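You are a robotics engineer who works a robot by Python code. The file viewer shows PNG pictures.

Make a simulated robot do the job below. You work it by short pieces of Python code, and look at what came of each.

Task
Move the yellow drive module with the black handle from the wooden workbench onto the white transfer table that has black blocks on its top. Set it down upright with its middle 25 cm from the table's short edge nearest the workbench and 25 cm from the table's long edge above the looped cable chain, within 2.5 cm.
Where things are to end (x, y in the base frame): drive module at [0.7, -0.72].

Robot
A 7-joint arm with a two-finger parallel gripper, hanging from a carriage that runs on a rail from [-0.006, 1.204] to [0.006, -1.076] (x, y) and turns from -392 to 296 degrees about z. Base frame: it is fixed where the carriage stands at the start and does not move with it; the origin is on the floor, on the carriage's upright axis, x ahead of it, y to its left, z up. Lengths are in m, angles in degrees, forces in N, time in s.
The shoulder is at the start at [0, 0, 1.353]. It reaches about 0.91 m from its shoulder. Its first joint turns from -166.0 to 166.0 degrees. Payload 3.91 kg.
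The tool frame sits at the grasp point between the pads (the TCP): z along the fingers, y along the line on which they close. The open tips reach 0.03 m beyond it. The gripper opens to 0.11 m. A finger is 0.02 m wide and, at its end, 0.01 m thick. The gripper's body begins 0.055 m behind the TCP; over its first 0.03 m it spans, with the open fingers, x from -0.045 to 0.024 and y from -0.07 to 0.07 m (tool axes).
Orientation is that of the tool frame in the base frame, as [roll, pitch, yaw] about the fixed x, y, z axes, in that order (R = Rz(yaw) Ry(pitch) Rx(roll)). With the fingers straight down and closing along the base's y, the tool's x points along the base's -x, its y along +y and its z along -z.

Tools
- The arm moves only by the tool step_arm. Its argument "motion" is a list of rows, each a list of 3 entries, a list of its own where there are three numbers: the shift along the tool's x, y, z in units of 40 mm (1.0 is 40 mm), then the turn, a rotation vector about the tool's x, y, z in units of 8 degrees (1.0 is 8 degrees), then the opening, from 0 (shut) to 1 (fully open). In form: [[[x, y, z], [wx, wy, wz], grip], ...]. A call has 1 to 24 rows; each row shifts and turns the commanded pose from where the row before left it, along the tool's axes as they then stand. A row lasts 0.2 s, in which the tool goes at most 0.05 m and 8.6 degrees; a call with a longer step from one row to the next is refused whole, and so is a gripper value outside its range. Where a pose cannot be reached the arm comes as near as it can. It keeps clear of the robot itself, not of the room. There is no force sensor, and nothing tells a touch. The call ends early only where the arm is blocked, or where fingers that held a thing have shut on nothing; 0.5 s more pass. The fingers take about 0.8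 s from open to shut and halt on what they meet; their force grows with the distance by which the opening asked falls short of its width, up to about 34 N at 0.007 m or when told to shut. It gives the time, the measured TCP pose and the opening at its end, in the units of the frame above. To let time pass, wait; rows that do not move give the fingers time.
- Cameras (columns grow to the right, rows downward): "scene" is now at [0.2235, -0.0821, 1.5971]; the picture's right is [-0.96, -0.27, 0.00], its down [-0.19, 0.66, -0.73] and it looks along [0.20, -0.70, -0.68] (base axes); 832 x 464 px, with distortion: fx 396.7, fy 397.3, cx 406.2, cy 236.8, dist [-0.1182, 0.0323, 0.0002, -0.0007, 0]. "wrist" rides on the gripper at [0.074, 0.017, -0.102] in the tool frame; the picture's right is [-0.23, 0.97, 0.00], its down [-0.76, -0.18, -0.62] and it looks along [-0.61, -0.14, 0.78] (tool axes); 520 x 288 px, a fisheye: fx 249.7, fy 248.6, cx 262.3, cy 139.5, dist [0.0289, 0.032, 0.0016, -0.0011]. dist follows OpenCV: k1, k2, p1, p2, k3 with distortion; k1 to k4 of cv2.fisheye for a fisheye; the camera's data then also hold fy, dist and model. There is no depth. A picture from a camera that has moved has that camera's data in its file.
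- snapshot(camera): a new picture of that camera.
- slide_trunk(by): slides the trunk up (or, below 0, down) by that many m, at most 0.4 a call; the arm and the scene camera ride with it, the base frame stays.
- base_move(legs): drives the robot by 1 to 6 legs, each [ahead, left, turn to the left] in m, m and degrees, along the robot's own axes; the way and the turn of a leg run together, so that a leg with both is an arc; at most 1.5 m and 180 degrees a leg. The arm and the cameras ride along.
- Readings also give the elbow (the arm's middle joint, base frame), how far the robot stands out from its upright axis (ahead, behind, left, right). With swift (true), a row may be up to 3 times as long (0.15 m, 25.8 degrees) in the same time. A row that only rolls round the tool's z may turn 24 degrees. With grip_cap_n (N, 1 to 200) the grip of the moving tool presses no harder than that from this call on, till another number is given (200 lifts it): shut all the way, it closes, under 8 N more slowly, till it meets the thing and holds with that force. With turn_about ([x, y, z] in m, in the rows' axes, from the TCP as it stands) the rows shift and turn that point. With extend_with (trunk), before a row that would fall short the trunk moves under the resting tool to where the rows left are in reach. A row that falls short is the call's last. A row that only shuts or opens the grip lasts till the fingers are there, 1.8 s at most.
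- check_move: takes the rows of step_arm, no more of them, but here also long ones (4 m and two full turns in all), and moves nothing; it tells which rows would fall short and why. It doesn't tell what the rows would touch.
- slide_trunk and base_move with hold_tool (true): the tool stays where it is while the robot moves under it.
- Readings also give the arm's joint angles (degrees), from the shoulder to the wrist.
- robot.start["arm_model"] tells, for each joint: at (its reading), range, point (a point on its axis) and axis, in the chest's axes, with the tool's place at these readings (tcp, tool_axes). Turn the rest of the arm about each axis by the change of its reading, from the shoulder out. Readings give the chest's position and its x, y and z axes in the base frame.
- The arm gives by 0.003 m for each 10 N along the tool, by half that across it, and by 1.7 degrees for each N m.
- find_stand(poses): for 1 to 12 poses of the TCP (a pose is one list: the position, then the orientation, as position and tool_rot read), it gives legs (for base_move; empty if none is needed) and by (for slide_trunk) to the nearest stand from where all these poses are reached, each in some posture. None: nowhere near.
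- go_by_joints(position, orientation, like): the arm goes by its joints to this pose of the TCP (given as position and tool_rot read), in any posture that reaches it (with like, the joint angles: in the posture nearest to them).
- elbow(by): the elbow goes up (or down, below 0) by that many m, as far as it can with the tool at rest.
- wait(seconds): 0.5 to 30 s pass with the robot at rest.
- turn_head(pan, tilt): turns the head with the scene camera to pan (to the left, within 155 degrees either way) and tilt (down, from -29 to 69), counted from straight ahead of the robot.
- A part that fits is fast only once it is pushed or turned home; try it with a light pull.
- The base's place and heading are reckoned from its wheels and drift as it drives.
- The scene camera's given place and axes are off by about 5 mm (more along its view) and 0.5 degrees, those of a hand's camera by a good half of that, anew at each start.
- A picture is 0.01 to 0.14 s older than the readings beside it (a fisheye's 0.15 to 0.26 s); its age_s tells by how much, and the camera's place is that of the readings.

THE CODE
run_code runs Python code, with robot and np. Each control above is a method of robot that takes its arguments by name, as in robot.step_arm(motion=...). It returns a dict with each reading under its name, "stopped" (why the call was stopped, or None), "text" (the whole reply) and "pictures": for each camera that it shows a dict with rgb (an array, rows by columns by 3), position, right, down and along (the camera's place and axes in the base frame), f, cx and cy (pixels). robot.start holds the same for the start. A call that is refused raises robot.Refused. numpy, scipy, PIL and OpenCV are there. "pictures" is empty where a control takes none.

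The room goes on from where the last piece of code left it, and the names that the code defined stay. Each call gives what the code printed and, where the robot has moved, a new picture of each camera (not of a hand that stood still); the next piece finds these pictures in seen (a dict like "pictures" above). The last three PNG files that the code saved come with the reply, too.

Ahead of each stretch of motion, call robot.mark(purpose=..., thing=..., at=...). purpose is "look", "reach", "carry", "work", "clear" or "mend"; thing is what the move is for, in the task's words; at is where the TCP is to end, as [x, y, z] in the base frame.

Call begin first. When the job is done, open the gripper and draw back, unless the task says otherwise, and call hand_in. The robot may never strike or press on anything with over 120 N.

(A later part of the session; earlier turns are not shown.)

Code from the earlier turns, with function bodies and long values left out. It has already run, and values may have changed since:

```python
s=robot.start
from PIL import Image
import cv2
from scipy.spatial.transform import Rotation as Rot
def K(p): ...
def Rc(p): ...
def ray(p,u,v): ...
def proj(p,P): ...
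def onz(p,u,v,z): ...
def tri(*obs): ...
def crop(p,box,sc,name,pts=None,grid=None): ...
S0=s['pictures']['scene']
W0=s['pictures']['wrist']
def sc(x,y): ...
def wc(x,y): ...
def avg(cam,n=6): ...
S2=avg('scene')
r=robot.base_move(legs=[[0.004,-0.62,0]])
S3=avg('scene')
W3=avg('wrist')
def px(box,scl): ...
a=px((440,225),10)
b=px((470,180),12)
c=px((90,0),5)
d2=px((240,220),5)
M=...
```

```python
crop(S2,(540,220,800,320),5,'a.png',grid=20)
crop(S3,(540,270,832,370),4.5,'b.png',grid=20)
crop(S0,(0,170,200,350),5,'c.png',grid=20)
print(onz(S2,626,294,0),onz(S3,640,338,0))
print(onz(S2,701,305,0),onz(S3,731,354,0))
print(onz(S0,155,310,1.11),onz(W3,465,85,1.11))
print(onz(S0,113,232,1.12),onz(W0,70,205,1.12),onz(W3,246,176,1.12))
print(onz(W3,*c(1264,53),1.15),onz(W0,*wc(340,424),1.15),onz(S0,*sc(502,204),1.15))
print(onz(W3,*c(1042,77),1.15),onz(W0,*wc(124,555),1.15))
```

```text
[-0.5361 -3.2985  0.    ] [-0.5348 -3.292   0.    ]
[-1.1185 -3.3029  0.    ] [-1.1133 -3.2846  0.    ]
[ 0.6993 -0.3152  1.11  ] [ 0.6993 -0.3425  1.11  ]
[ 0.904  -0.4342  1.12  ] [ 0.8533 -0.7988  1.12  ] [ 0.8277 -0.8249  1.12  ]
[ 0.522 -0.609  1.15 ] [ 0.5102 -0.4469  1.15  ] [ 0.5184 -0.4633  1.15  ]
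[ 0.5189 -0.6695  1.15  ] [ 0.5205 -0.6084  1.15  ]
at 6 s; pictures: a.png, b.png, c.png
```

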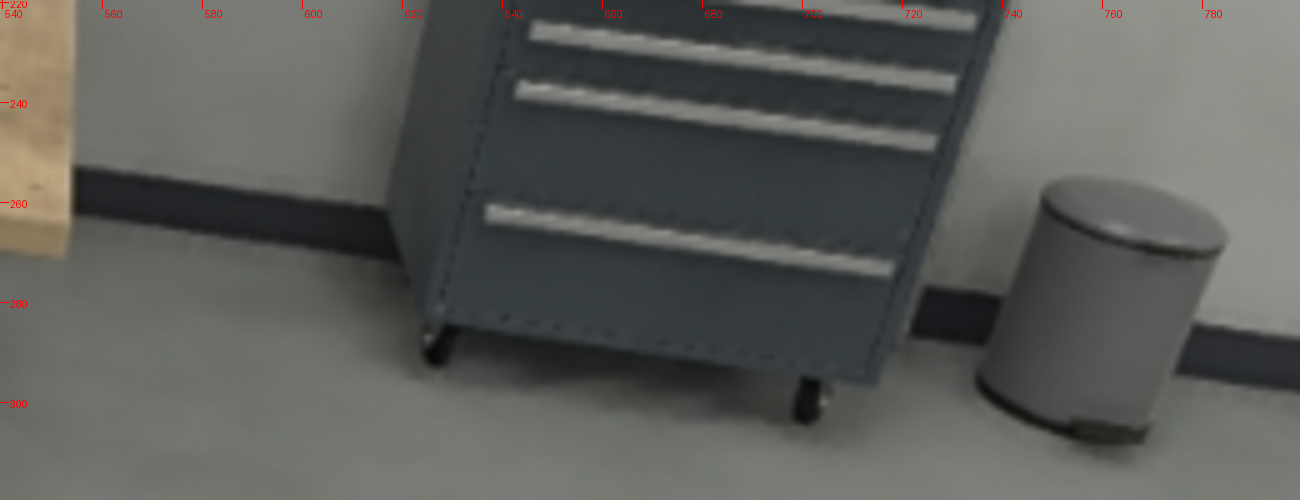

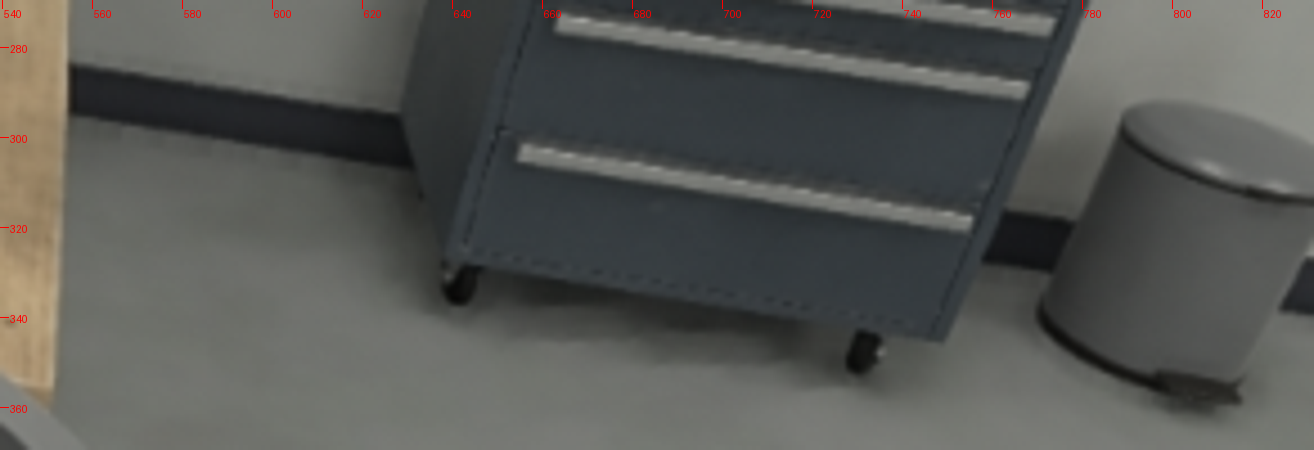

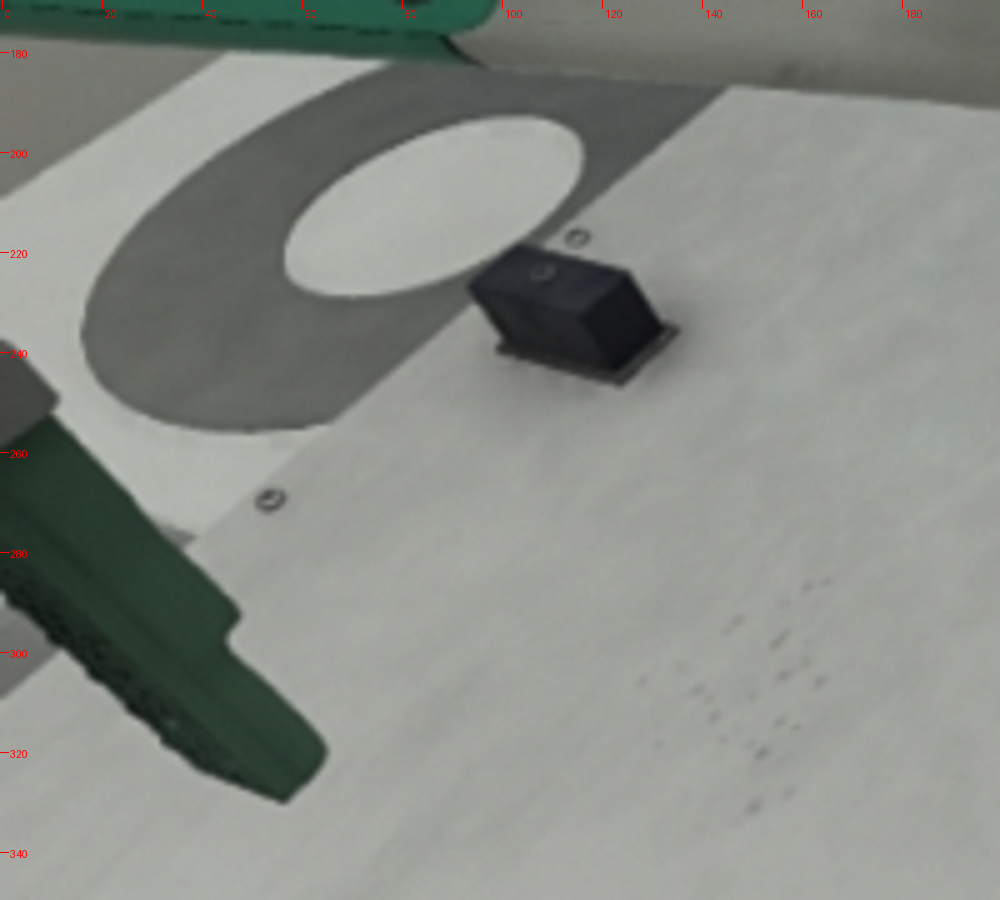

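```python
def match(p,q,up=3,ratio=.75):
    sift=cv2.SIFT_create(contrastThreshold=0.01)
    g=lambda p:cv2.resize(cv2.cvtColor(p['rgb'],cv2.COLOR_RGB2GRAY),None,fx=up,fy=up,interpolation=cv2.INTER_CUBIC)
    k1,e1=sift.detectAndCompute(g(p),None);k2,e2=sift.detectAndCompute(g(q),None)
    ms=[m for m,n in cv2.BFMatcher().knnMatch(e1,e2,k=2) if m.distance<ratio*n.distance]
    A=(np.array([k1[m.queryIdx].pt for m in ms])+.25)/up-.5;B=(np.array([k2[m.trainIdx].pt for m in ms])+.25)/up-.5
    return A,B
A,B=match(S2,S3)
good=[]
for u,v in zip(A,B):
    if np.linalg.norm(u-v)<3: continue
    X,_=tri((S2,*u),(S3,*v)); e=np.linalg.norm(proj(S3,X)[0]-v)
    if e<1.2 and X[1]<-0.9: good.append((u,v,X,e))
print(len(A),len(good))
for u,v,X,e in good:
    if 445<v[0]<525 and 230<v[1]<315: print(u,v,X,round(e,2))
def toolR(az,pitch):
    # fingers point along azimuth az, pitch below horizontal; closing axis horizontal
    az=np.radians(az);p=np.radians(pitch)
    z=np.array([np.cos(az)*np.cos(p),np.sin(az)*np.cos(p),-np.sin(p)]);y=np.array([-np.sin(az),np.cos(az),0]);x=np.cross(y,z)
    return np.array([x,y,z]).T
def eul(R): return Rot.from_matrix(R).as_euler('xyz',degrees=True).tolist()
for y in (-1.93,-1.88,-1.83):
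  for pt in (0,20,45,90):
    try: print(y,pt,robot.find_stand(poses=[[0.385,y,1.12]+eul(toolR(-85,pt))])['text'])
    except Exception as e: print(y,pt,e)
```

```text
399 134
[475.6988 231.1131] [445.3415 290.5667] [ 0.5358 -1.929   0.9153] 0.15
[485.494  209.5222] [460.7506 256.8587] [ 0.5191 -2.089   0.981 ] 0.06
[499.866  211.6735] [477.7128 271.8723] [ 0.4123 -1.8276  1.0624] 1.14
[502.5792 229.0872] [480.0577 295.9218] [ 0.3935 -1.8097  0.988 ] 0.33
[508.9166 205.7732] [489.4676 262.2534] [ 0.3798 -1.8597  1.0855] 0.28
[520.6602 222.1739] [506.3282 284.942 ] [ 0.3199 -1.8649  1.0121] 0.24
[530.3412 226.8056] [520.8561 283.215 ] [ 0.2801 -2.0506  0.929 ] 0.19
[532.0203 214.7901] [524.6608 261.2421] [ 0.283  -2.2459  0.9298] 0.05
solution.py:74: UserWarning: Gimbal lock detected. Setting third angle to zero since it is not possible to uniquely determine all angles.
-1.93 0 legs: None
by: None
-1.93 20 legs: None
by: None
-1.93 45 legs: None
by: None
-1.93 90 legs: None
by: None
-1.88 0 legs: None
by: None
-1.88 20 legs: None
by: None
-1.88 45 legs: None
by: None
-1.88 90 legs: None
by: None
-1.83 0 legs: [[0.0007, -0.4506, 0.0]]
by: -0.2
-1.83 20 legs: None
by: None
-1.83 45 legs: None
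by: None
-1.83 90 legs: None
by: None
at 6 s; pictures: scene, wrist
```

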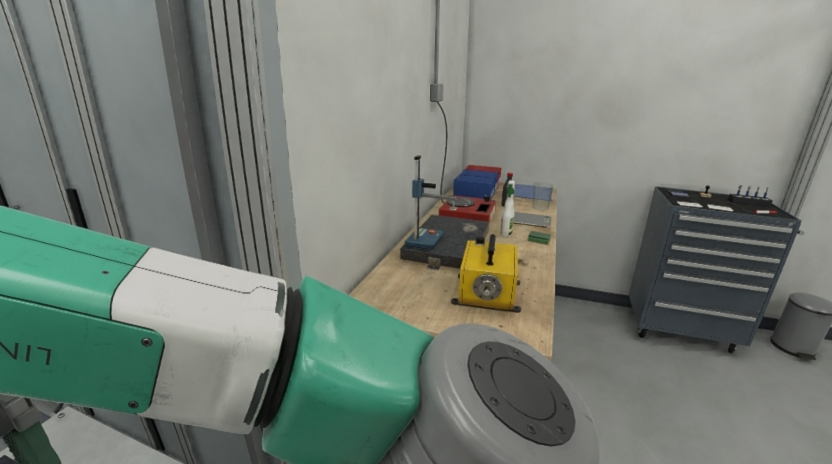

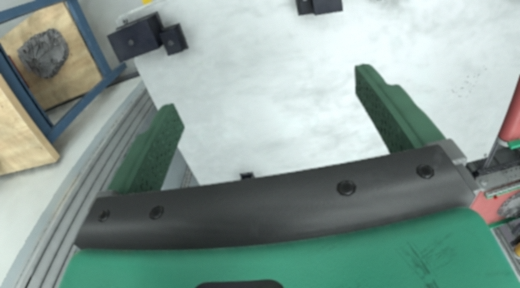

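```python
from scipy.optimize import least_squares
import warnings; warnings.filterwarnings('ignore')
def adj(p,rv,t=(0,0,0)):
    q=dict(p);R=Rc(p);U,_,Vt=np.linalg.svd(R);R=U@Vt
    q['position']=np.array(p['position'])+R@np.array(t);R=R@Rot.from_rotvec(rv).as_matrix();q['right'],q['down'],q['along']=R.T;return q
D2=np.array([Rc(S2).T@ray(S2,*g[0])[1] for g in good]);D3=np.array([Rc(S3).T@ray(S3,*g[1])[1] for g in good])
def res(x):
    p=adj(S2,x[:3]);q=adj(S3,x[:3]+x[3:]);t=q['position']-p['position'];t/=np.linalg.norm(t)
    d1=D2@Rc(p).T;d2_=D3@Rc(q).T;n=np.cross(t,d1);n2=np.cross(t,d2_)
    e=np.sum(n*d2_,1)/np.sqrt(np.sum(n*n,1)+np.sum(n2*n2,1))*397/0.2
    return np.r_[e,x[:3]/np.radians(.5),x[3:]/np.radians(.15)]
o=least_squares(res,np.zeros(6),loss='soft_l1');print(np.degrees(o.x),np.degrees(np.sqrt(np.diag(np.linalg.inv(o.jac.T@o.jac)))),np.std(o.fun))
S2a=adj(S2,o.x[:3]);S3a=adj(S3,o.x[:3]+o.x[3:])
for n,(p,q) in M.items(): print(n,tri((S3a,*a(*p)),(S2a,*b(*q))))
print('wheel',tri((S2a,540+436/5-.5,220+367/5-.5),(S3a,540+459/4.5-.5,270+305/4.5-.5)),tri((S2a,540+807/5-.5,220+425/5-.5),(S3a,540+860/4.5-.5,270+375/4.5-.5)))
am=s['arm_model'];P=np.array(am['point']);AX=np.array(am['axis']);Q0=np.array(am['at']);RG=np.array(am['range'])
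def fk(q,all=False):
    R=np.eye(3);t=np.zeros(3);pts=[]
    for i in range(7):
        pts.append(R@P[i]+t)
        Ri=Rot.from_rotvec(AX[i]/np.linalg.norm(AX[i])*np.radians(q[i]-Q0[i])).as_matrix()
        t=t+R@(P[i]-Ri@P[i]);R=R@Ri
    p=R@np.array(am['tcp'])+t;Rt=R@np.array(am['tool_axes']).T
    return (p,Rt,np.array(pts)) if all else (p,Rt)
for q4 in (2,5,10,15,20,25,30,40):
    p,Rt,pts=fk([0,90,0,q4,0,0,0],True);print(q4,np.linalg.norm(pts[5]),p,pts[3],pts[5])
```

```text
[-0.2678 -0.0393  0.0762  0.0043 -0.0112  0.0063] [0.2246 0.2054 0.4513 0.0442 0.0292 0.026 ] 1.2838734846857158
footL (array([ 0.489 , -1.8759,  0.9071]), [0.0003, 0.0003])
footR (array([ 0.2803, -1.9019,  0.9042]), [0.0002, 0.0002])
topFL (array([ 0.4703, -1.8409,  1.0501]), [0.0008, 0.0008])
topFR (array([ 0.2884, -1.8546,  1.0519]), [0.0005, 0.0005])
topBL (array([ 0.4929, -2.0489,  1.0647]), [0.0006, 0.0006])
topBR (array([ 0.3118, -2.077 ,  1.0598]), [0.0008, 0.0008])
postF (array([ 0.3824, -1.8788,  1.0655]), [0.0002, 0.0002])
hfar (array([ 0.3969, -2.0138,  1.1138]), [0.0006, 0.0006])
hnear (array([ 0.3824, -1.8761,  1.1128]), [0.0007, 0.0007])
disc (array([ 0.3773, -1.833 ,  1.0044]), [0.0003, 0.0003])
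cap (array([ 0.4453, -2.0515,  1.0712]), [0.0004, 0.0004])
wheel (array([-0.5299, -3.2474,  0.0182]), [0.0012, 0.0012]) (array([-1.106 , -3.2722, -0.0002]), [0.0012, 0.0012])
2 0.7012675904495799 [ 0.906  -0.0001  0.0192] [ 0.3556 -0.      0.0375] [ 0.7012 -0.0001  0.012 ]
5 0.7026697210829536 [ 0.9062 -0.0001  0.048 ] [ 0.3556 -0.      0.0375] [ 0.702  -0.0001  0.0302]
10 0.7039363845833552 [ 0.9032 -0.0001  0.0959] [ 0.3556 -0.      0.0375] [ 0.7013 -0.0001  0.0604]
15 0.703863401675071 [ 0.8961 -0.0001  0.1435] [ 0.3556 -0.      0.0375] [ 0.698  -0.0001  0.0904]
20 0.7024509113900357 [ 0.8848 -0.0001  0.1901] [ 0.3556 -0.      0.0375] [ 0.6921 -0.0001  0.1201]
25 0.6997016045210616 [ 0.8694 -0.0001  0.2357] [ 0.3556 -0.      0.0375] [ 0.6836 -0.0001  0.1491]
30 0.69562071854284 [ 0.8502 -0.0001  0.2797] [ 0.3556 -0.      0.0375] [ 0.6727 -0.      0.1772]
40 0.6834978284799149 [ 0.8006 -0.0001  0.3619] [ 0.3556 -0.      0.0375] [ 0.6436 -0.      0.2302]
at 6 s; pictures: none, as the robot has not moved
```

```python
robot.mark(purpose="look",thing="yellow drive module",at=[0.5245,-0.719,1.388])
r=robot.turn_head(pan=70,tilt=22); print(r['text'])
S4=avg('scene'); crop(S4,(0,0,832,464),1.8,'a.png')
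```

```text
clock: 8.2
position: [0.5245, -0.7197, 1.3884]
tool_rot: [-180.0, -0.1, -179.8]
gripper_width: 0.1099
joint angles: [50.9, 103.1, -67.4, 80.7, -79.7, 114.0, -145.4]
elbow: [0.2477, -0.8667, 1.4489]
trunk travel left (down, up): [-0.275, 0.305]
robot x, y, heading: [0.0028, -0.6186, 0.0]
stands out: [0.576, 0.1, 0.126, 0.317]
chest position: [0.0032, -0.6231, 1.3528]
chest axes: [[1.0, 0.003, 0.0], [-0.003, 1.0, 0.0], [0.0, 0.0, 1.0]]
head pan, tilt: [70.0, 22.0]
at 8 s; pictures: scene, wrist, a.png
```

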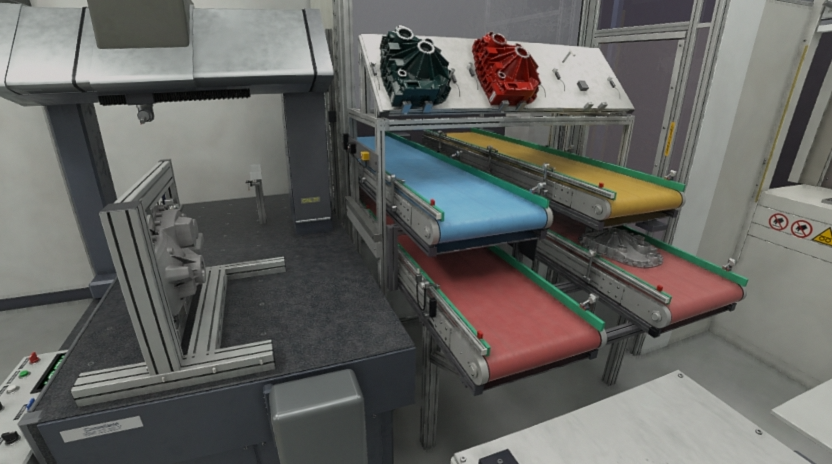

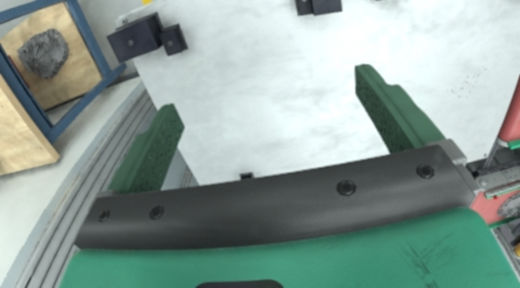

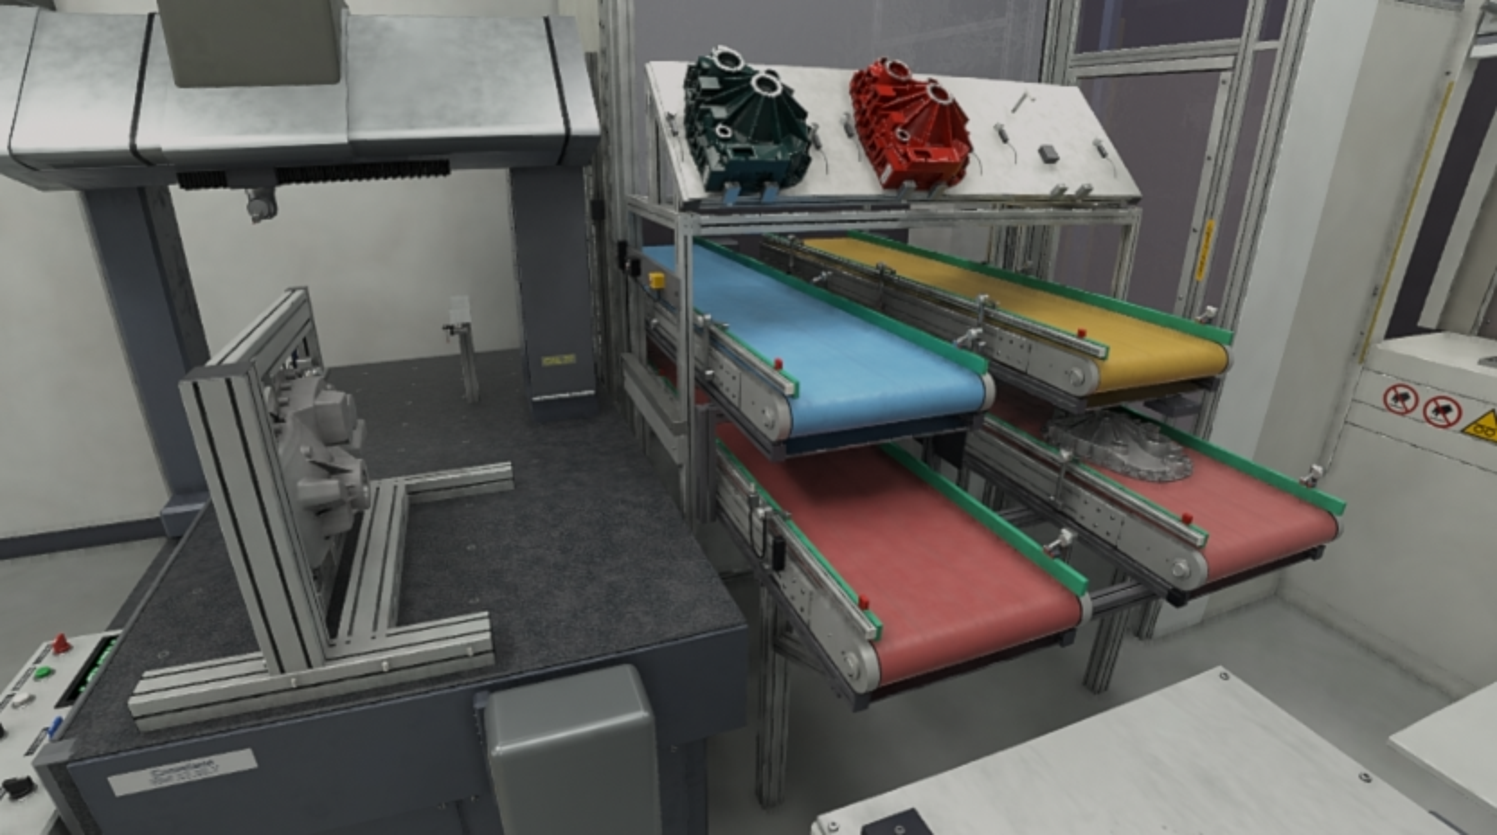

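```python
def vline(*obs):
    A=[];b_=[]
    for p,u,v in obs:
        o,d=ray(p,u,v);n=np.array([-d[1],d[0]]);n/=np.linalg.norm(n);A.append(n);b_.append(n@o[:2])
    return np.linalg.lstsq(np.array(A),np.array(b_),rcond=None)[0]
print('panel edge',vline((S2a,383,200),(S3a,294,200)),vline((S3a,294,200),(W3,142,82)))
print('profile left',vline((S2a,342,100),(S3a,219,100)))
print('dark post',vline((S2a,312,100),(S3a,172,100)))
print('bench',onz(S2a,398.5,241,0.90),onz(S2a,553.5,263,0.90),onz(W3,59,157,0.9),onz(W3,0,76,0.9))
crop(S4,(430,350,832,464),3.5,'a.png',grid=20)
crop(S3,(100,0,340,464),2,'b.png',grid=20)
for z in (1.08,1.1,1.12): print(z,onz(S4,679,370,z),onz(S4,452,455,z),onz(S0,*sc(263,1036),z),onz(S4,463,459.5,z),onz(S0,*sc(259,975),z),onz(S4,758.5,431.5,z),onz(S0,53.7,269.5,z))
```

```text
panel edge [ 0.878  -1.5675] [ 0.8609 -1.5448]
profile left [ 0.9929 -1.4662]
dark post [ 1.0914 -1.4138]
bench [ 0.858  -1.6921  0.9   ] [ 0.1574 -1.6925  0.9   ] [ 0.8123 -1.6244  0.9   ] [ 0.4306 -1.6258  0.9   ]
1.08 [ 0.9863 -0.1451  1.08  ] [ 0.4532 -0.1466  1.08  ] [ 0.4689 -0.171   1.08  ] [ 0.4658 -0.1604  1.08  ] [ 0.4802 -0.1869  1.08  ] [ 0.9727 -0.3148  1.08  ] [ 0.9943 -0.3446  1.08  ]
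1.1 [ 0.9591 -0.1591  1.1   ] [ 0.4453 -0.1605  1.1   ] [ 0.4594 -0.1675  1.1   ] [ 0.4575 -0.1739  1.1   ] [ 0.4703 -0.1829  1.1   ] [ 0.946  -0.3226  1.1   ] [ 0.9645 -0.3344  1.1   ]
1.12 [ 0.9318 -0.1731  1.12  ] [ 0.4375 -0.1745  1.12  ] [ 0.4499 -0.1641  1.12  ] [ 0.4492 -0.1874  1.12  ] [ 0.4604 -0.1788  1.12  ] [ 0.9192 -0.3305  1.12  ] [ 0.9347 -0.3243  1.12  ]
at 8 s; pictures: a.png, b.png
```

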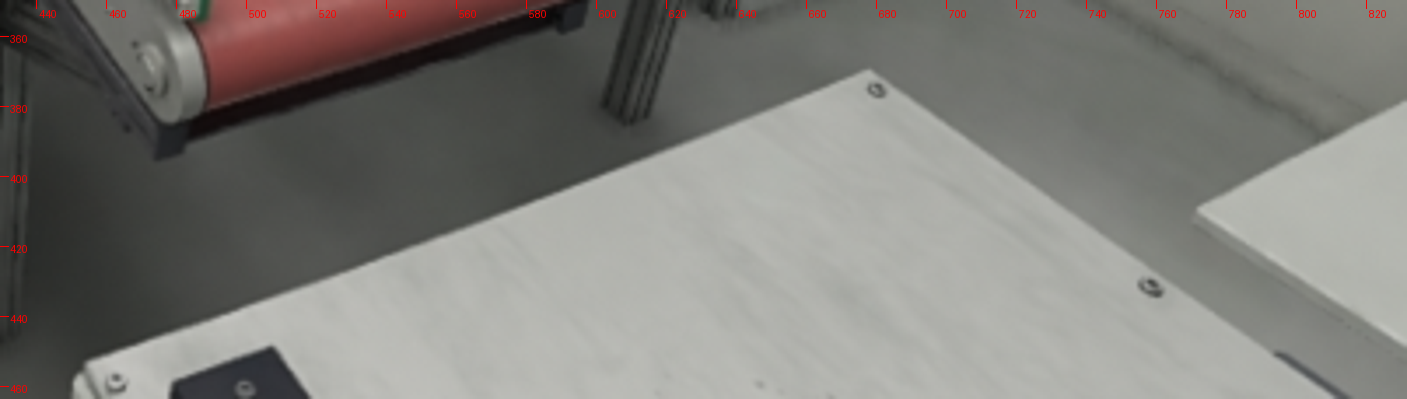

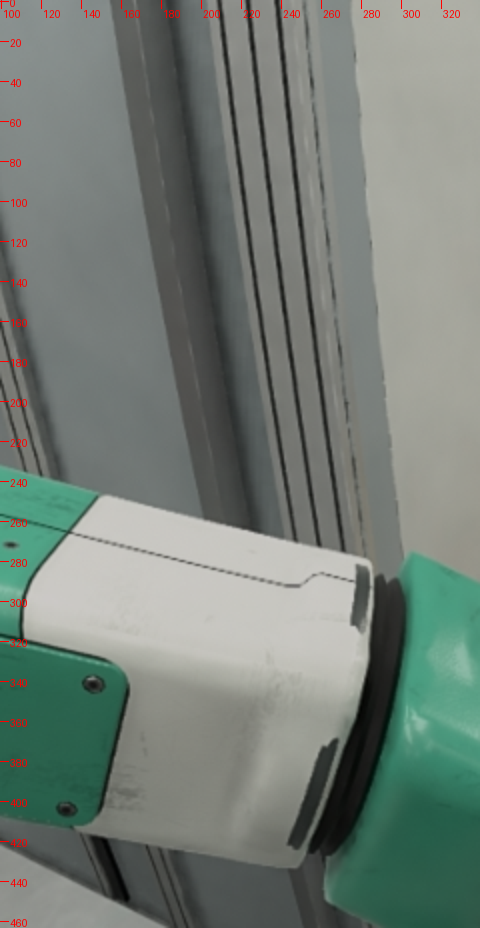

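```python
robot.mark(purpose="reach",thing="yellow drive module",at=[0.527,-1.175,1.2])
robot.turn_head(pan=-72,tilt=22)
r=robot.base_move(legs=[[0.003,-0.46,0]]); print(r['text'])
S5=avg('scene');W5=avg('wrist')
r=robot.slide_trunk(by=-0.19); print(r['text'])
S6=avg('scene');W6=avg('wrist')
Image.fromarray(S5['rgb']).save('a.png');Image.fromarray(W5['rgb']).save('b.png')
```

```text
clock: 13.3
position: [0.5291, -1.1685, 1.3882]
tool_rot: [-180.0, 0.0, -179.6]
gripper_width: 0.1099
joint angles: [50.9, 103.1, -67.4, 80.6, -79.7, 114.0, -145.5]
elbow: [0.2501, -1.3192, 1.4472]
trunk travel left (down, up): [-0.275, 0.305]
robot x, y, heading: [0.0054, -1.0794, 0.3]
stands out: [0.576, 0.1, 0.099, 0.318]
chest position: [0.006, -1.0754, 1.3526]
chest axes: [[1.0, 0.0077, 0.0], [-0.0077, 1.0, -0.0012], [0.0, 0.0012, 1.0]]
head pan, tilt: [-72.1, 22.0]
clock: 16.3
position: [0.5275, -1.1673, 1.1999]
tool_rot: [-180.0, 0.0, -179.5]
gripper_width: 0.1099
joint angles: [50.9, 103.0, -67.2, 80.5, -79.9, 114.1, -145.7]
elbow: [0.251, -1.3168, 1.2584]
trunk travel left (down, up): [-0.085, 0.495]
robot x, y, heading: [0.0084, -1.0687, 0.1]
stands out: [0.576, 0.1, 0.1, 0.317]
chest position: [0.0067, -1.0741, 1.1635]
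chest axes: [[1.0, 0.0077, 0.0], [-0.0077, 1.0, 0.0], [0.0, 0.0, 1.0]]
head pan, tilt: [-72.1, 22.0]
at 16 s; pictures: scene, wrist, a.png, b.png
```

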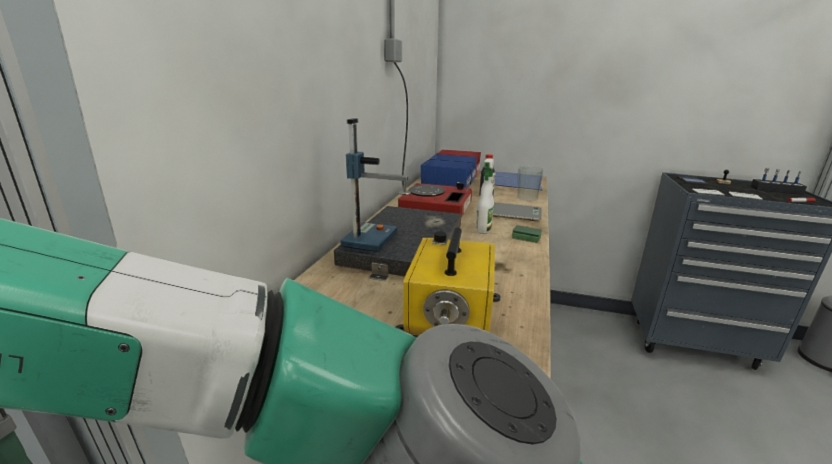

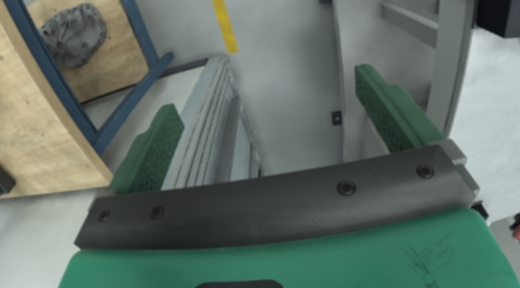

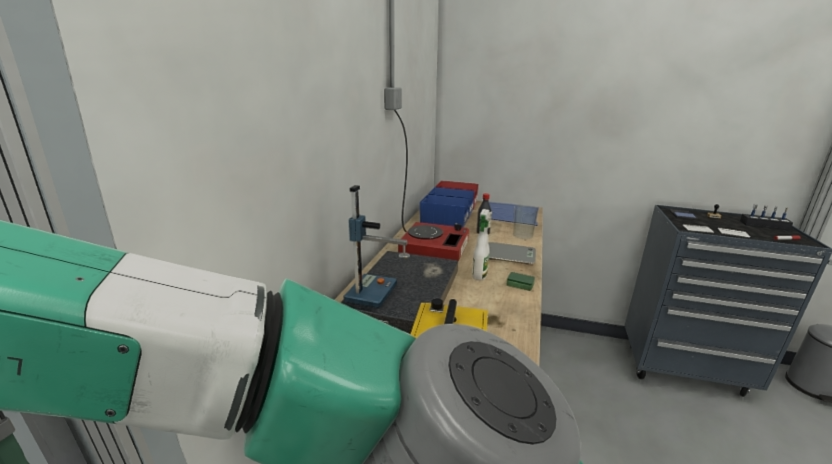

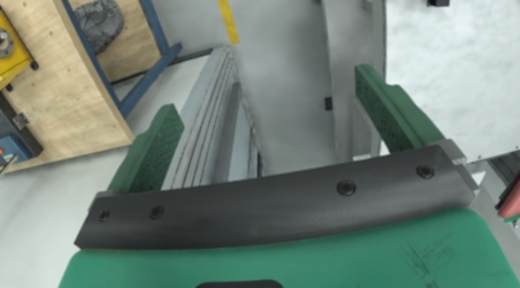

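```python
crop(S6,(390,215,510,340),8,'a.png',grid=10)
crop(S5,(400,285,510,345),8,'b.png',grid=10)
crop(W5,(0,0,150,180),6,'c.png',grid=10)
```

```text
at 16 s; pictures: a.png, b.png, c.png
```

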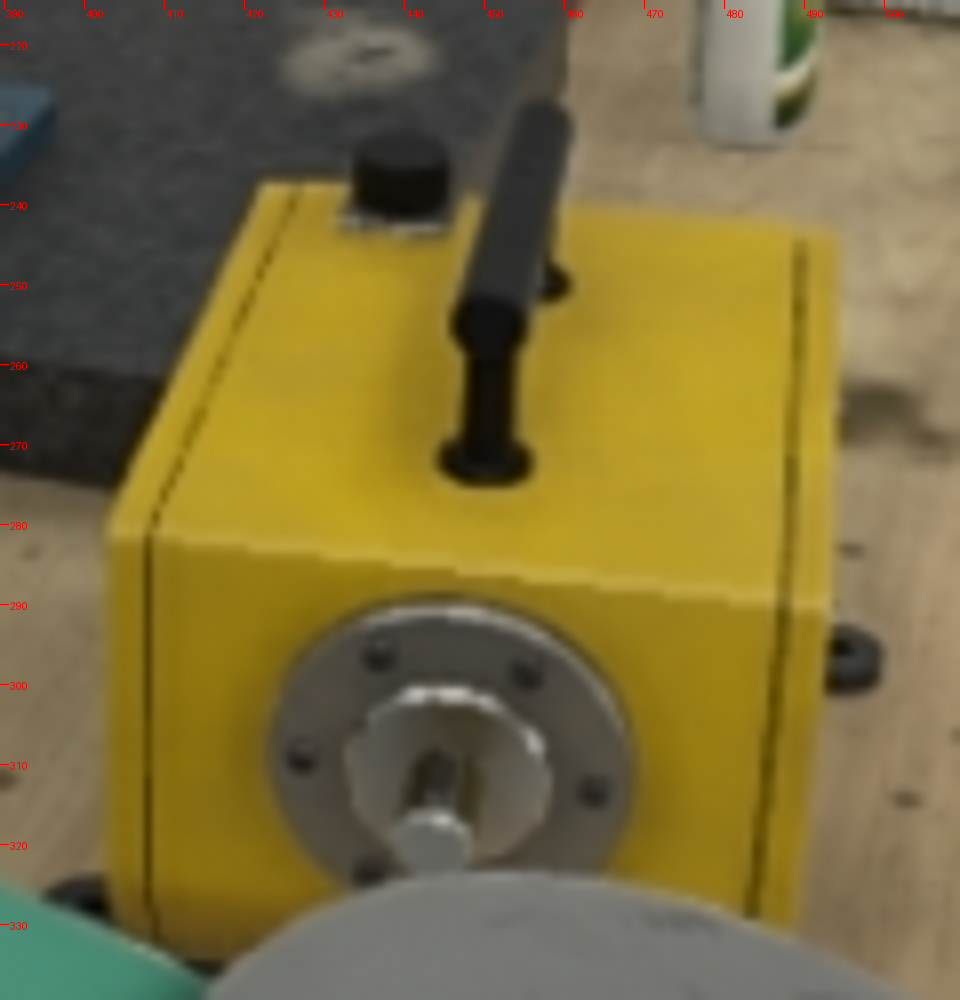

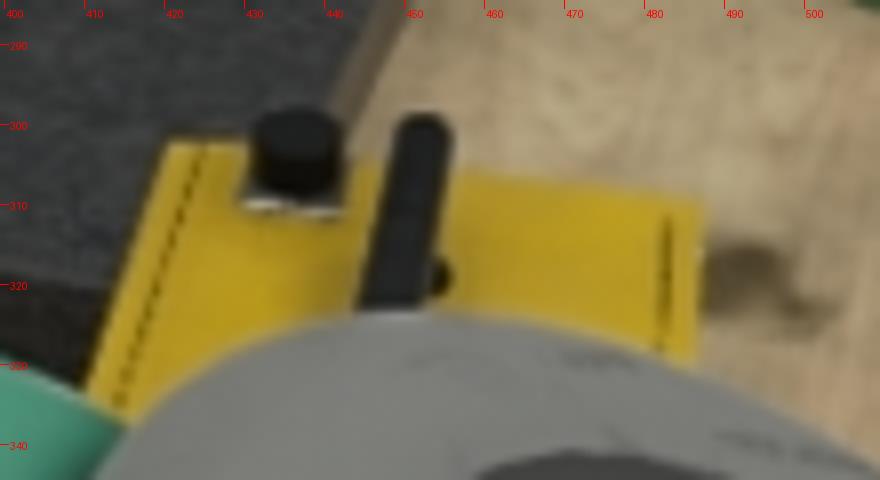

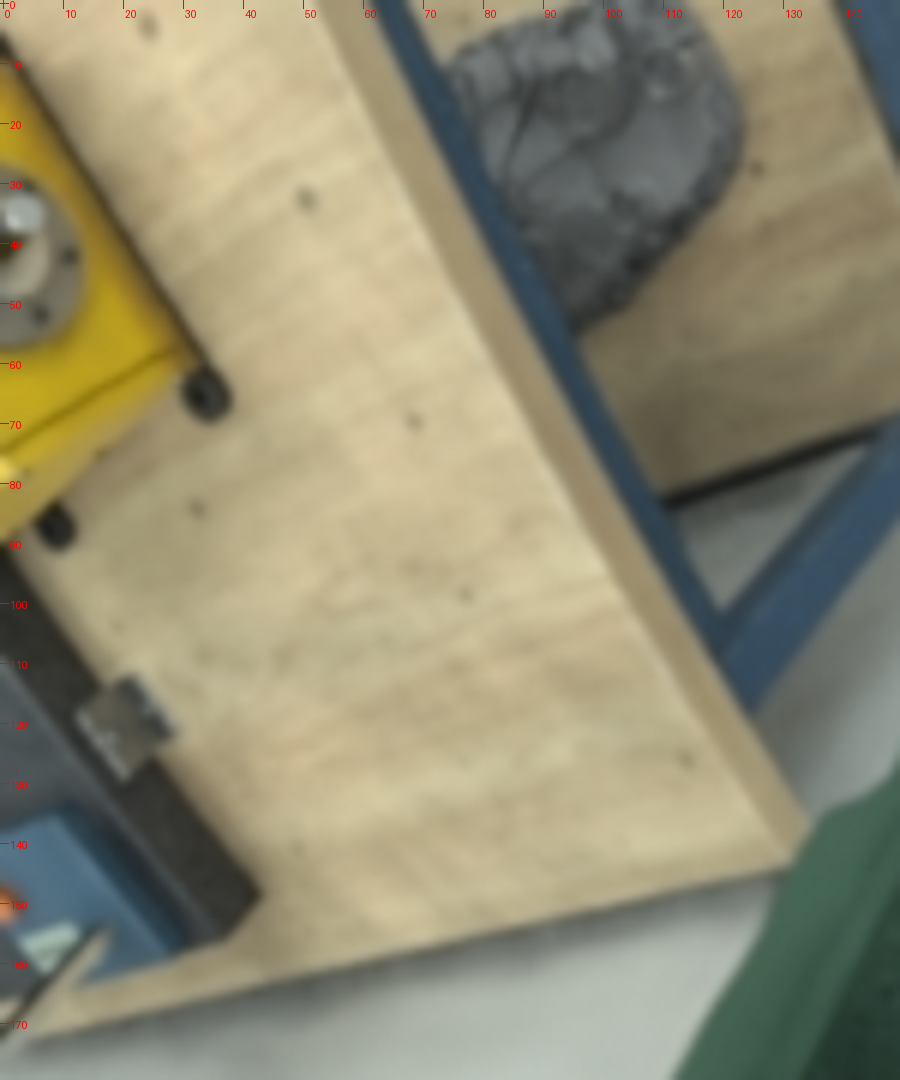

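```python
PIC=dict(S0=S0,S2=S2,S3=S3,S4=S4,S5=S5,S6=S6,W0=W0,W3=W3,W5=W5,W6=W6)
STAND=dict(S0=0,S2=0,W0=0,S3=1,S4=1,W3=1,S5=2,S6=2,W5=2,W6=2)
OBS={}
def ob(n,k,uv,sg=0.5): OBS.setdefault(n,{})[k]=(np.array(uv,float),sg)
for n,(p,q) in M.items():
    if n in('cap','disc','hnear'): continue
    ob(n,'S3',a(*p));ob(n,'S2',b(*q))
e6=px((390,215),8);e5=px((400,285),8);w5=px((0,0),6);e4=px((430,350),3.5)
for n,p in dict(topFL=(106,532),topFR=(832,604),topBL=(258,181),topBR=(841,231),postF=(486,460),hfar=(542,100)).items(): ob(n,'S6',e6(*p))
for n,p in dict(topBL=(166,141),topBR=(706,200),hfar=(425,113)).items(): ob(n,'S5',e5(*p))
for n,p,q,t in [('bolt1',(301,758),(354,620),(359,518)),('bolt2',(379,657),(420,537),(414,437)),('bolt3',(527,674),(540,550),(516,443)),('bolt4',(594,792),(587,648),(553,532)),('shaft',(433,847),(468,678),(455,543)),('hnear',(489,326),(509,277),(480,220))]:
    ob(n,'S6',e6(*p));ob(n,'S3',a(*q));ob(n,'S2',b(*t))
ob('shaft','W5',w5(23,213));ob('bolt1','W5',w5(41,315));ob('footL','W5',w5(203,397))
ob('bolt6','W5',w5(69,257));ob('bolt6','S3',a(403,713));ob('bolt6','S2',b(397,594));ob('bolt6','S6',e6(370,874))
ob('footBR','S6',e6(841,648));ob('footBR','S3',a(775,566),1.0)
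ob('benchC','W5',w5(790,860),1);ob('benchC','W3',(56,161),1.5);ob('benchC','S2',(398.3,241),1)
for n,p,q in [('screw2',(482,570),(597,123)),('screw3',(647,272),(305,270)),('b1',(214,763),(871,133)),('b2',(290,680),(778,161)),('b3',(593,147),(244,405)),('b1c',(143,836),(989,168)),('b3c',(506,264),(400,389))]:
    ob(n,'S0',sc(*p));ob(n,'W0',wc(*q))
ob('b1','S4',e4(245,388));ob('screw1','S4',e4(116,382));ob('screw1','S0',sc(259,975));ob('screwF2','S4',e4(1150,286));ob('screwF2','S0',(53.6,269.4))
for n,p,q in [('big',(205,213),(885,326)),('small',(403,215),(802,398)),('sb1',(493,241),(747,449)),('sb2',(446,118),(835,466))]:
    ob(n,'W3',c(*p));ob(n,'S2',d2(*q))
def addsift(k1,k2,mx=40,thr=2.0):
    A,B=match(PIC[k1],PIC[k2]);L=[]
    for u,v in zip(A,B):
        if np.linalg.norm(u-v)<4 or any(np.linalg.norm(u-w)<4 for w,_ in L): continue
        X,_=tri((PIC[k1],*u),(PIC[k2],*v))
        if (X-PIC[k2]['position'])@PIC[k2]['along']>0.35 and np.linalg.norm(proj(PIC[k2],X)[0]-v)<thr and -0.1<X[2]: L.append((u,v))
    idx=np.random.RandomState(0).permutation(len(L))[:mx]
    for i in idx: ob(f'_{k1}{k2}{i}',k1,L[i][0],.3);ob(f'_{k1}{k2}{i}',k2,L[i][1],.3)
    print(k1,k2,len(L))
for k1,k2 in [('S2','S3'),('S3','S5'),('S5','S6'),('S3','S6')]: addsift(k1,k2)
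from scipy.sparse import lil_matrix
def BA(show=True):
    global CAL,PT,MNT,DR
    ks=list(PIC);ns=[n for n in OBS if len(OBS[n])>1];nst=max(STAND.values())
    X0=np.array([tri(*[(PIC[k],*v[0]) for k,v in OBS[n].items()])[0] for n in ns])
    ci=[];pi=[];dd=[];w=[]
    for j,n in enumerate(ns):
        for k,(uv,sg) in OBS[n].items():
            ci.append(ks.index(k));pi.append(j);dd.append(np.linalg.solve(Rc(PIC[k]),ray(PIC[k],*uv)[1]));w.append(PIC[k]['f']/sg)
    ci,pi,dd,w=map(np.array,(ci,pi,dd,w));dd/=np.linalg.norm(dd,axis=1)[:,None]
    sg=np.r_[[np.radians(.5)]*3,.004,.004,.008,[np.radians(.3)]*3,.003,.003,.005,np.tile([.002,.008,np.radians(.3)],nst),np.tile([np.radians(.08)]*3+[.0007]*3,len(ks))];nc=len(sg)
    def cams(x):
        x=x[:nc]*sg;out=[]
        for i,k in enumerate(ks):
            m=x[:6] if k[0]=='S' else x[6:12];e=x[12+3*nst+6*i:][:6];q=adj(PIC[k],m[:3]+e[:3],m[3:]+e[3:])
            if STAND[k]:
                dr=x[12+3*(STAND[k]-1):][:3];Rz=Rot.from_rotvec([0,0,dr[2]]).as_matrix();c0=np.array(SP[STAND[k]])
                q['position']=Rz@(q['position']-c0)+c0+[dr[0],dr[1],0]
                for ax in('right','down','along'): q[ax]=Rz@q[ax]
            out.append(q)
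        return out
    def f(x):
        cs=cams(x);Rs=np.array([Rc(q) for q in cs]);ts=np.array([q['position'] for q in cs]);X=x[nc:].reshape(-1,3)
        v=np.einsum('nij,ni->nj',Rs[ci],X[pi]-ts[ci]);v/=np.linalg.norm(v,axis=1)[:,None]
        return np.r_[((v-dd)*w[:,None]).ravel(),x[:nc]]
    def J(x):
        f0=f(x);Jm=np.zeros((len(f0),len(x)))
        for i in range(nc):
            y=x.copy();y[i]+=1e-4;Jm[:,i]=(f(y)-f0)/1e-4
        for a_ in range(3):
            y=x.copy();y[nc+a_::3]+=1e-6;g=(f(y)-f0)/1e-6
            Jm[np.arange(3*len(pi)),nc+3*np.repeat(pi,3)+a_]=g[:3*len(pi)]
        return f0,Jm
    x=np.r_[np.zeros(nc),X0.ravel()]
    for it in range(10):
        f0,Jm=J(x);ww=1/np.sqrt(1+(f0/2)**2);ww[-nc:]=1;H=(Jm*ww[:,None]**2).T@Jm+1e-6*np.eye(len(x));x=x-np.linalg.solve(H,Jm.T@(f0*ww**2))
    C=np.sqrt(np.diag(np.linalg.inv(H)));CAL=dict(zip(ks,cams(x)));PT=dict(zip(ns,x[nc:].reshape(-1,3)));y=x[:nc]*sg;MNT=dict(scene=y[:6],wrist=y[6:12]);DR=y[12:12+3*nst].reshape(-1,3)
    print('scene',np.degrees(y[:3]),y[3:6],'wrist',np.degrees(y[6:9]),y[9:12],'drift',DR,'rms',np.std(f0))
    for j,n in enumerate(ns):
        if n[0]!='_' and show: print(n,PT[n],'+-',C[nc+3*j:][:3],{k:round(float(np.linalg.norm(proj(CAL[k],PT[n])[0]-v[0])),1) for k,v in OBS[n].items()})
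SP={1:[0.003,-0.62,0],2:[0.006,-1.075,0]}
BA()
```

```text
S2 S3 109
S3 S5 133
S5 S6 199
S3 S6 176
scene [-0.4849  0.1233 -0.2812] [0.004  0.0036 0.001 ] wrist [-0.3384  0.2408  0.1172] [-0.      0.0021  0.0045] drift [[ 0.0001 -0.0024  0.0002]
 [-0.0001 -0.      0.0003]] rms 0.5952015424508589
footL [ 0.4779 -1.8751  0.9015] +- [0.004  0.0133 0.0075] {'S3': 0.2, 'S2': 0.3, 'W5': 0.3}
footR [ 0.2706 -1.9101  0.8953] +- [0.0037 0.0195 0.0104] {'S3': 0.1, 'S2': 0.1}
topFL [ 0.4611 -1.838   1.0457] +- [0.0043 0.0127 0.0064] {'S3': 0.4, 'S2': 0.3, 'S6': 0.2}
topFR [ 0.2804 -1.8658  1.0427] +- [0.0035 0.0158 0.008 ] {'S3': 0.1, 'S2': 0.3, 'S6': 0.1}
topBL [ 0.4853 -2.0587  1.0537] +- [0.0044 0.0123 0.0058] {'S3': 0.1, 'S2': 0.2, 'S6': 0.3, 'S5': 0.2}
topBR [ 0.3042 -2.0822  1.0523] +- [0.0039 0.0128 0.0059] {'S3': 0.5, 'S2': 0.1, 'S6': 0.3, 'S5': 0.1}
postF [ 0.3745 -1.8893  1.0558] +- [0.0041 0.0154 0.0074] {'S3': 0.1, 'S2': 0.0, 'S6': 0.0}
hfar [ 0.389  -2.0179  1.1072] +- [0.0039 0.0119 0.0054] {'S3': 0.2, 'S2': 0.3, 'S6': 0.2, 'S5': 0.1}
bolt1 [ 0.4054 -1.8283  0.9956] +- [0.0036 0.0112 0.0059] {'S6': 0.2, 'S3': 0.0, 'S2': 0.4, 'W5': 0.2}
bolt2 [ 0.3866 -1.8277  1.0295] +- [0.0039 0.0132 0.0069] {'S6': 0.1, 'S3': 0.1, 'S2': 0.0}
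bolt3 [ 0.3488 -1.8252  1.0333] +- [0.0037 0.0136 0.0072] {'S6': 0.0, 'S3': 0.1, 'S2': 0.1}
bolt4 [ 0.3319 -1.8363  0.9957] +- [0.0036 0.0134 0.0073] {'S6': 0.0, 'S3': 0.0, 'S2': 0.0}
shaft [ 0.3643 -1.7983  0.9984] +- [0.0034 0.0109 0.0058] {'S6': 0.6, 'S3': 0.3, 'S2': 0.4, 'W5': 0.5}
hnear [ 0.3724 -1.8711  1.1031] +- [0.0041 0.0161 0.0073] {'S6': 0.2, 'S3': 0.1, 'S2': 0.5}
bolt6 [ 0.3871 -1.8306  0.9636] +- [0.0035 0.0112 0.006 ] {'W5': 0.4, 'S3': 0.1, 'S2': 0.2, 'S6': 0.3}
footBR [ 0.2886 -2.05    0.9241] +- [0.0063 0.0819 0.0469] {'S6': 0.1, 'S3': 0.8}
benchC [ 0.8467 -1.691   0.8878] +- [0.0081 0.0147 0.0102] {'W5': 0.3, 'W3': 1.4, 'S2': 0.7}
screw2 [ 0.465  -0.3303  1.0893] +- [0.0023 0.003  0.0058] {'S0': 0.0, 'W0': 0.0}
screw3 [ 0.466  -0.4832  1.0891] +- [0.0025 0.0048 0.0062] {'S0': 0.0, 'W0': 0.0}
b1 [ 0.4974 -0.2241  1.1241] +- [0.0023 0.0018 0.0052] {'S0': 0.2, 'W0': 0.1, 'S4': 0.2}
b2 [ 0.4977 -0.2624  1.1096] +- [0.0025 0.0024 0.0057] {'S0': 0.2, 'W0': 0.2}
b3 [ 0.4988 -0.512   1.1272] +- [0.0029 0.0052 0.0059] {'S0': 0.2, 'W0': 0.3}
b1c [ 0.5247 -0.204   1.0912] +- [0.0028 0.0022 0.0062] {'S0': 0.3, 'W0': 0.3}
b3c [ 0.5254 -0.4681  1.0911] +- [0.003  0.0048 0.0063] {'S0': 0.1, 'W0': 0.1}
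screw1 [ 0.4647 -0.1787  1.0888] +- [0.0023 0.0018 0.0058] {'S4': 0.3, 'S0': 0.3}
screwF2 [ 0.9593 -0.3288  1.0885] +- [0.0074 0.003  0.0061] {'S4': 0.2, 'S0': 0.3}
big [ 0.5007 -0.9203  1.1336] +- [0.0028 0.0065 0.005 ] {'W3': 0.1, 'S2': 0.2}
small [ 0.525  -0.8656  1.1178] +- [0.0029 0.006  0.0048] {'W3': 0.0, 'S2': 0.0}
sb1 [ 0.5476 -0.8498  1.0929] +- [0.003  0.0059 0.0049] {'W3': 0.1, 'S2': 0.1}
sb2 [ 0.5031 -0.8503  1.0932] +- [0.0027 0.0058 0.0048] {'W3': 0.2, 'S2': 0.3}
at 16 s; pictures: none, as the robot has not moved
```

```python
def pose(r): return np.array(r['position']),Rot.from_euler('xyz',r['tool_rot'],degrees=True).as_matrix()
def rows(p0,R0,path):
    out=[]
    for p,R,g in path:
        out.append([(R0.T@(p-p0)/0.04).tolist(),(np.degrees(Rot.from_matrix(R0.T@R).as_rotvec())/8).tolist(),float(g)]);p0,R0=p,R
    return out
def line(p0,R0,p1,R1,n,g0,g1=None,ease=False):
    g1=g0 if g1 is None else g1;rv=Rot.from_matrix(R0.T@R1).as_rotvec();out=[]
    for i in range(1,n+1):
        t=i/n
        if ease: t=0.5*t+0.5*(3*t*t-2*t**3)
        out.append((p0+(p1-p0)*t,R0@Rot.from_rotvec(rv*t).as_matrix(),g0+(g1-g0)*t))
    return out
def stepsz(m): return max(np.linalg.norm(x[0])*.04 for x in m),max(np.linalg.norm(x[1])*8 for x in m)
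SH=np.array([0.0063,-1.075,0])
def cyl(rad,az,z): return SH+[rad*np.cos(np.radians(az)),rad*np.sin(np.radians(az)),z]
p0,R0=pose(r)
post=np.array([0.3745,-1.889,1.076]);AZ=np.degrees(np.arctan2(*(post-SH)[1::-1]));print(AZ,np.linalg.norm((post-SH)[:2]))
Rg=toolR(AZ,18);pg=post-0.012*Rg[:,2];pre=post-0.11*Rg[:,2]
r0=np.linalg.norm((p0-SH)[:2]);a0=np.degrees(np.arctan2(*(p0-SH)[1::-1]));r1=np.linalg.norm((pre-SH)[:2])
path=[];n=18
for i in range(1,n+1):
    t=i/n;t=.6*t+.4*(3*t*t-2*t**3)
    path.append((cyl(r0+(r1-r0)*t,a0+(AZ-a0)*t,p0[2]+(pre[2]-p0[2])*t),toolR(0.5+(AZ-0.5)*t,90-72*t),1-0.45*t))
m=rows(p0,R0,path);print(stepsz(m),pre,pg)
print(robot.check_move(motion=m)['text'])
for dd in (0.025,0.018,0.012,0.006,0.0):
    print(dd,robot.check_move(motion=rows(p0,R0,path+line(pre,Rg,post-dd*Rg[:,2],Rg,4,0.55)))['text'])
```

```text
-65.6611360173762 0.8934020595454211
(np.float64(0.047251019058555395), np.float64(6.504511198329352)) [ 0.3314 -1.7937  1.11  ] [ 0.3698 -1.8786  1.0797]
every row is in reach
0.025 every row is in reach
0.018 every row is in reach
0.012 every row is in reach
0.006 every row is in reach
0.0 every row is in reach
at 16 s; pictures: scene, wrist
```

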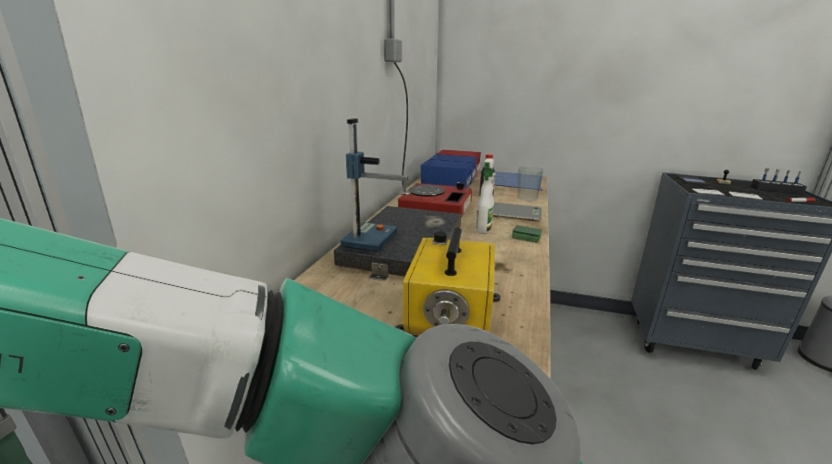

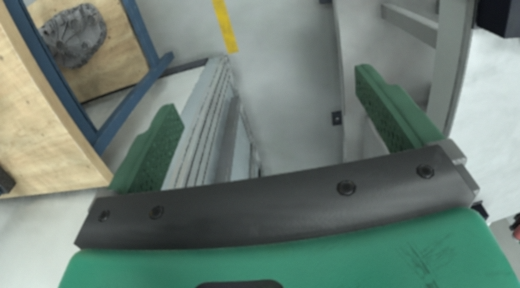

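```python
robot.mark(purpose="reach",thing="yellow drive module's black handle (near post)",at=pg.tolist())
r=robot.step_arm(motion=m);print(r['text'])
S7=avg('scene');W7=avg('wrist')
def cal(p,cam): return adj(p,MNT[cam][:3],MNT[cam][3:])
names=['topFL','topFR','postF','hfar','hnear','shaft','bolt2','bolt3']
crop(W7,(0,0,520,288),3,'a.png',pts=proj(cal(W7,'wrist'),[PT[n] for n in names]),grid=20)
crop(S7,(330,200,600,464),4,'b.png',grid=20)
```

```text
clock: 20.5
position: [0.3298, -1.7938, 1.1078]
tool_rot: [179.7, 71.9, 114.0]
gripper_width: 0.0622
joint angles: [103.4, 84.2, -80.8, 76.6, -153.5, 45.7, -120.6]
elbow: [-0.0383, -1.4267, 1.132]
joints allow a turn about the tool's z of: [320.0, -110.0]
trunk travel left (down, up): [-0.085, 0.495]
robot x, y, heading: [0.0084, -1.0687, 0.1]
stands out: [0.369, 0.12, 0.094, 0.769]
chest position: [0.0061, -1.073, 1.1609]
chest axes: [[1.0, 0.0077, 0.0001], [-0.0077, 1.0, 0.0], [-0.0001, 0.0, 1.0]]
head pan, tilt: [-72.1, 22.0]
at 20 s; pictures: scene, wrist, a.png, b.png
```

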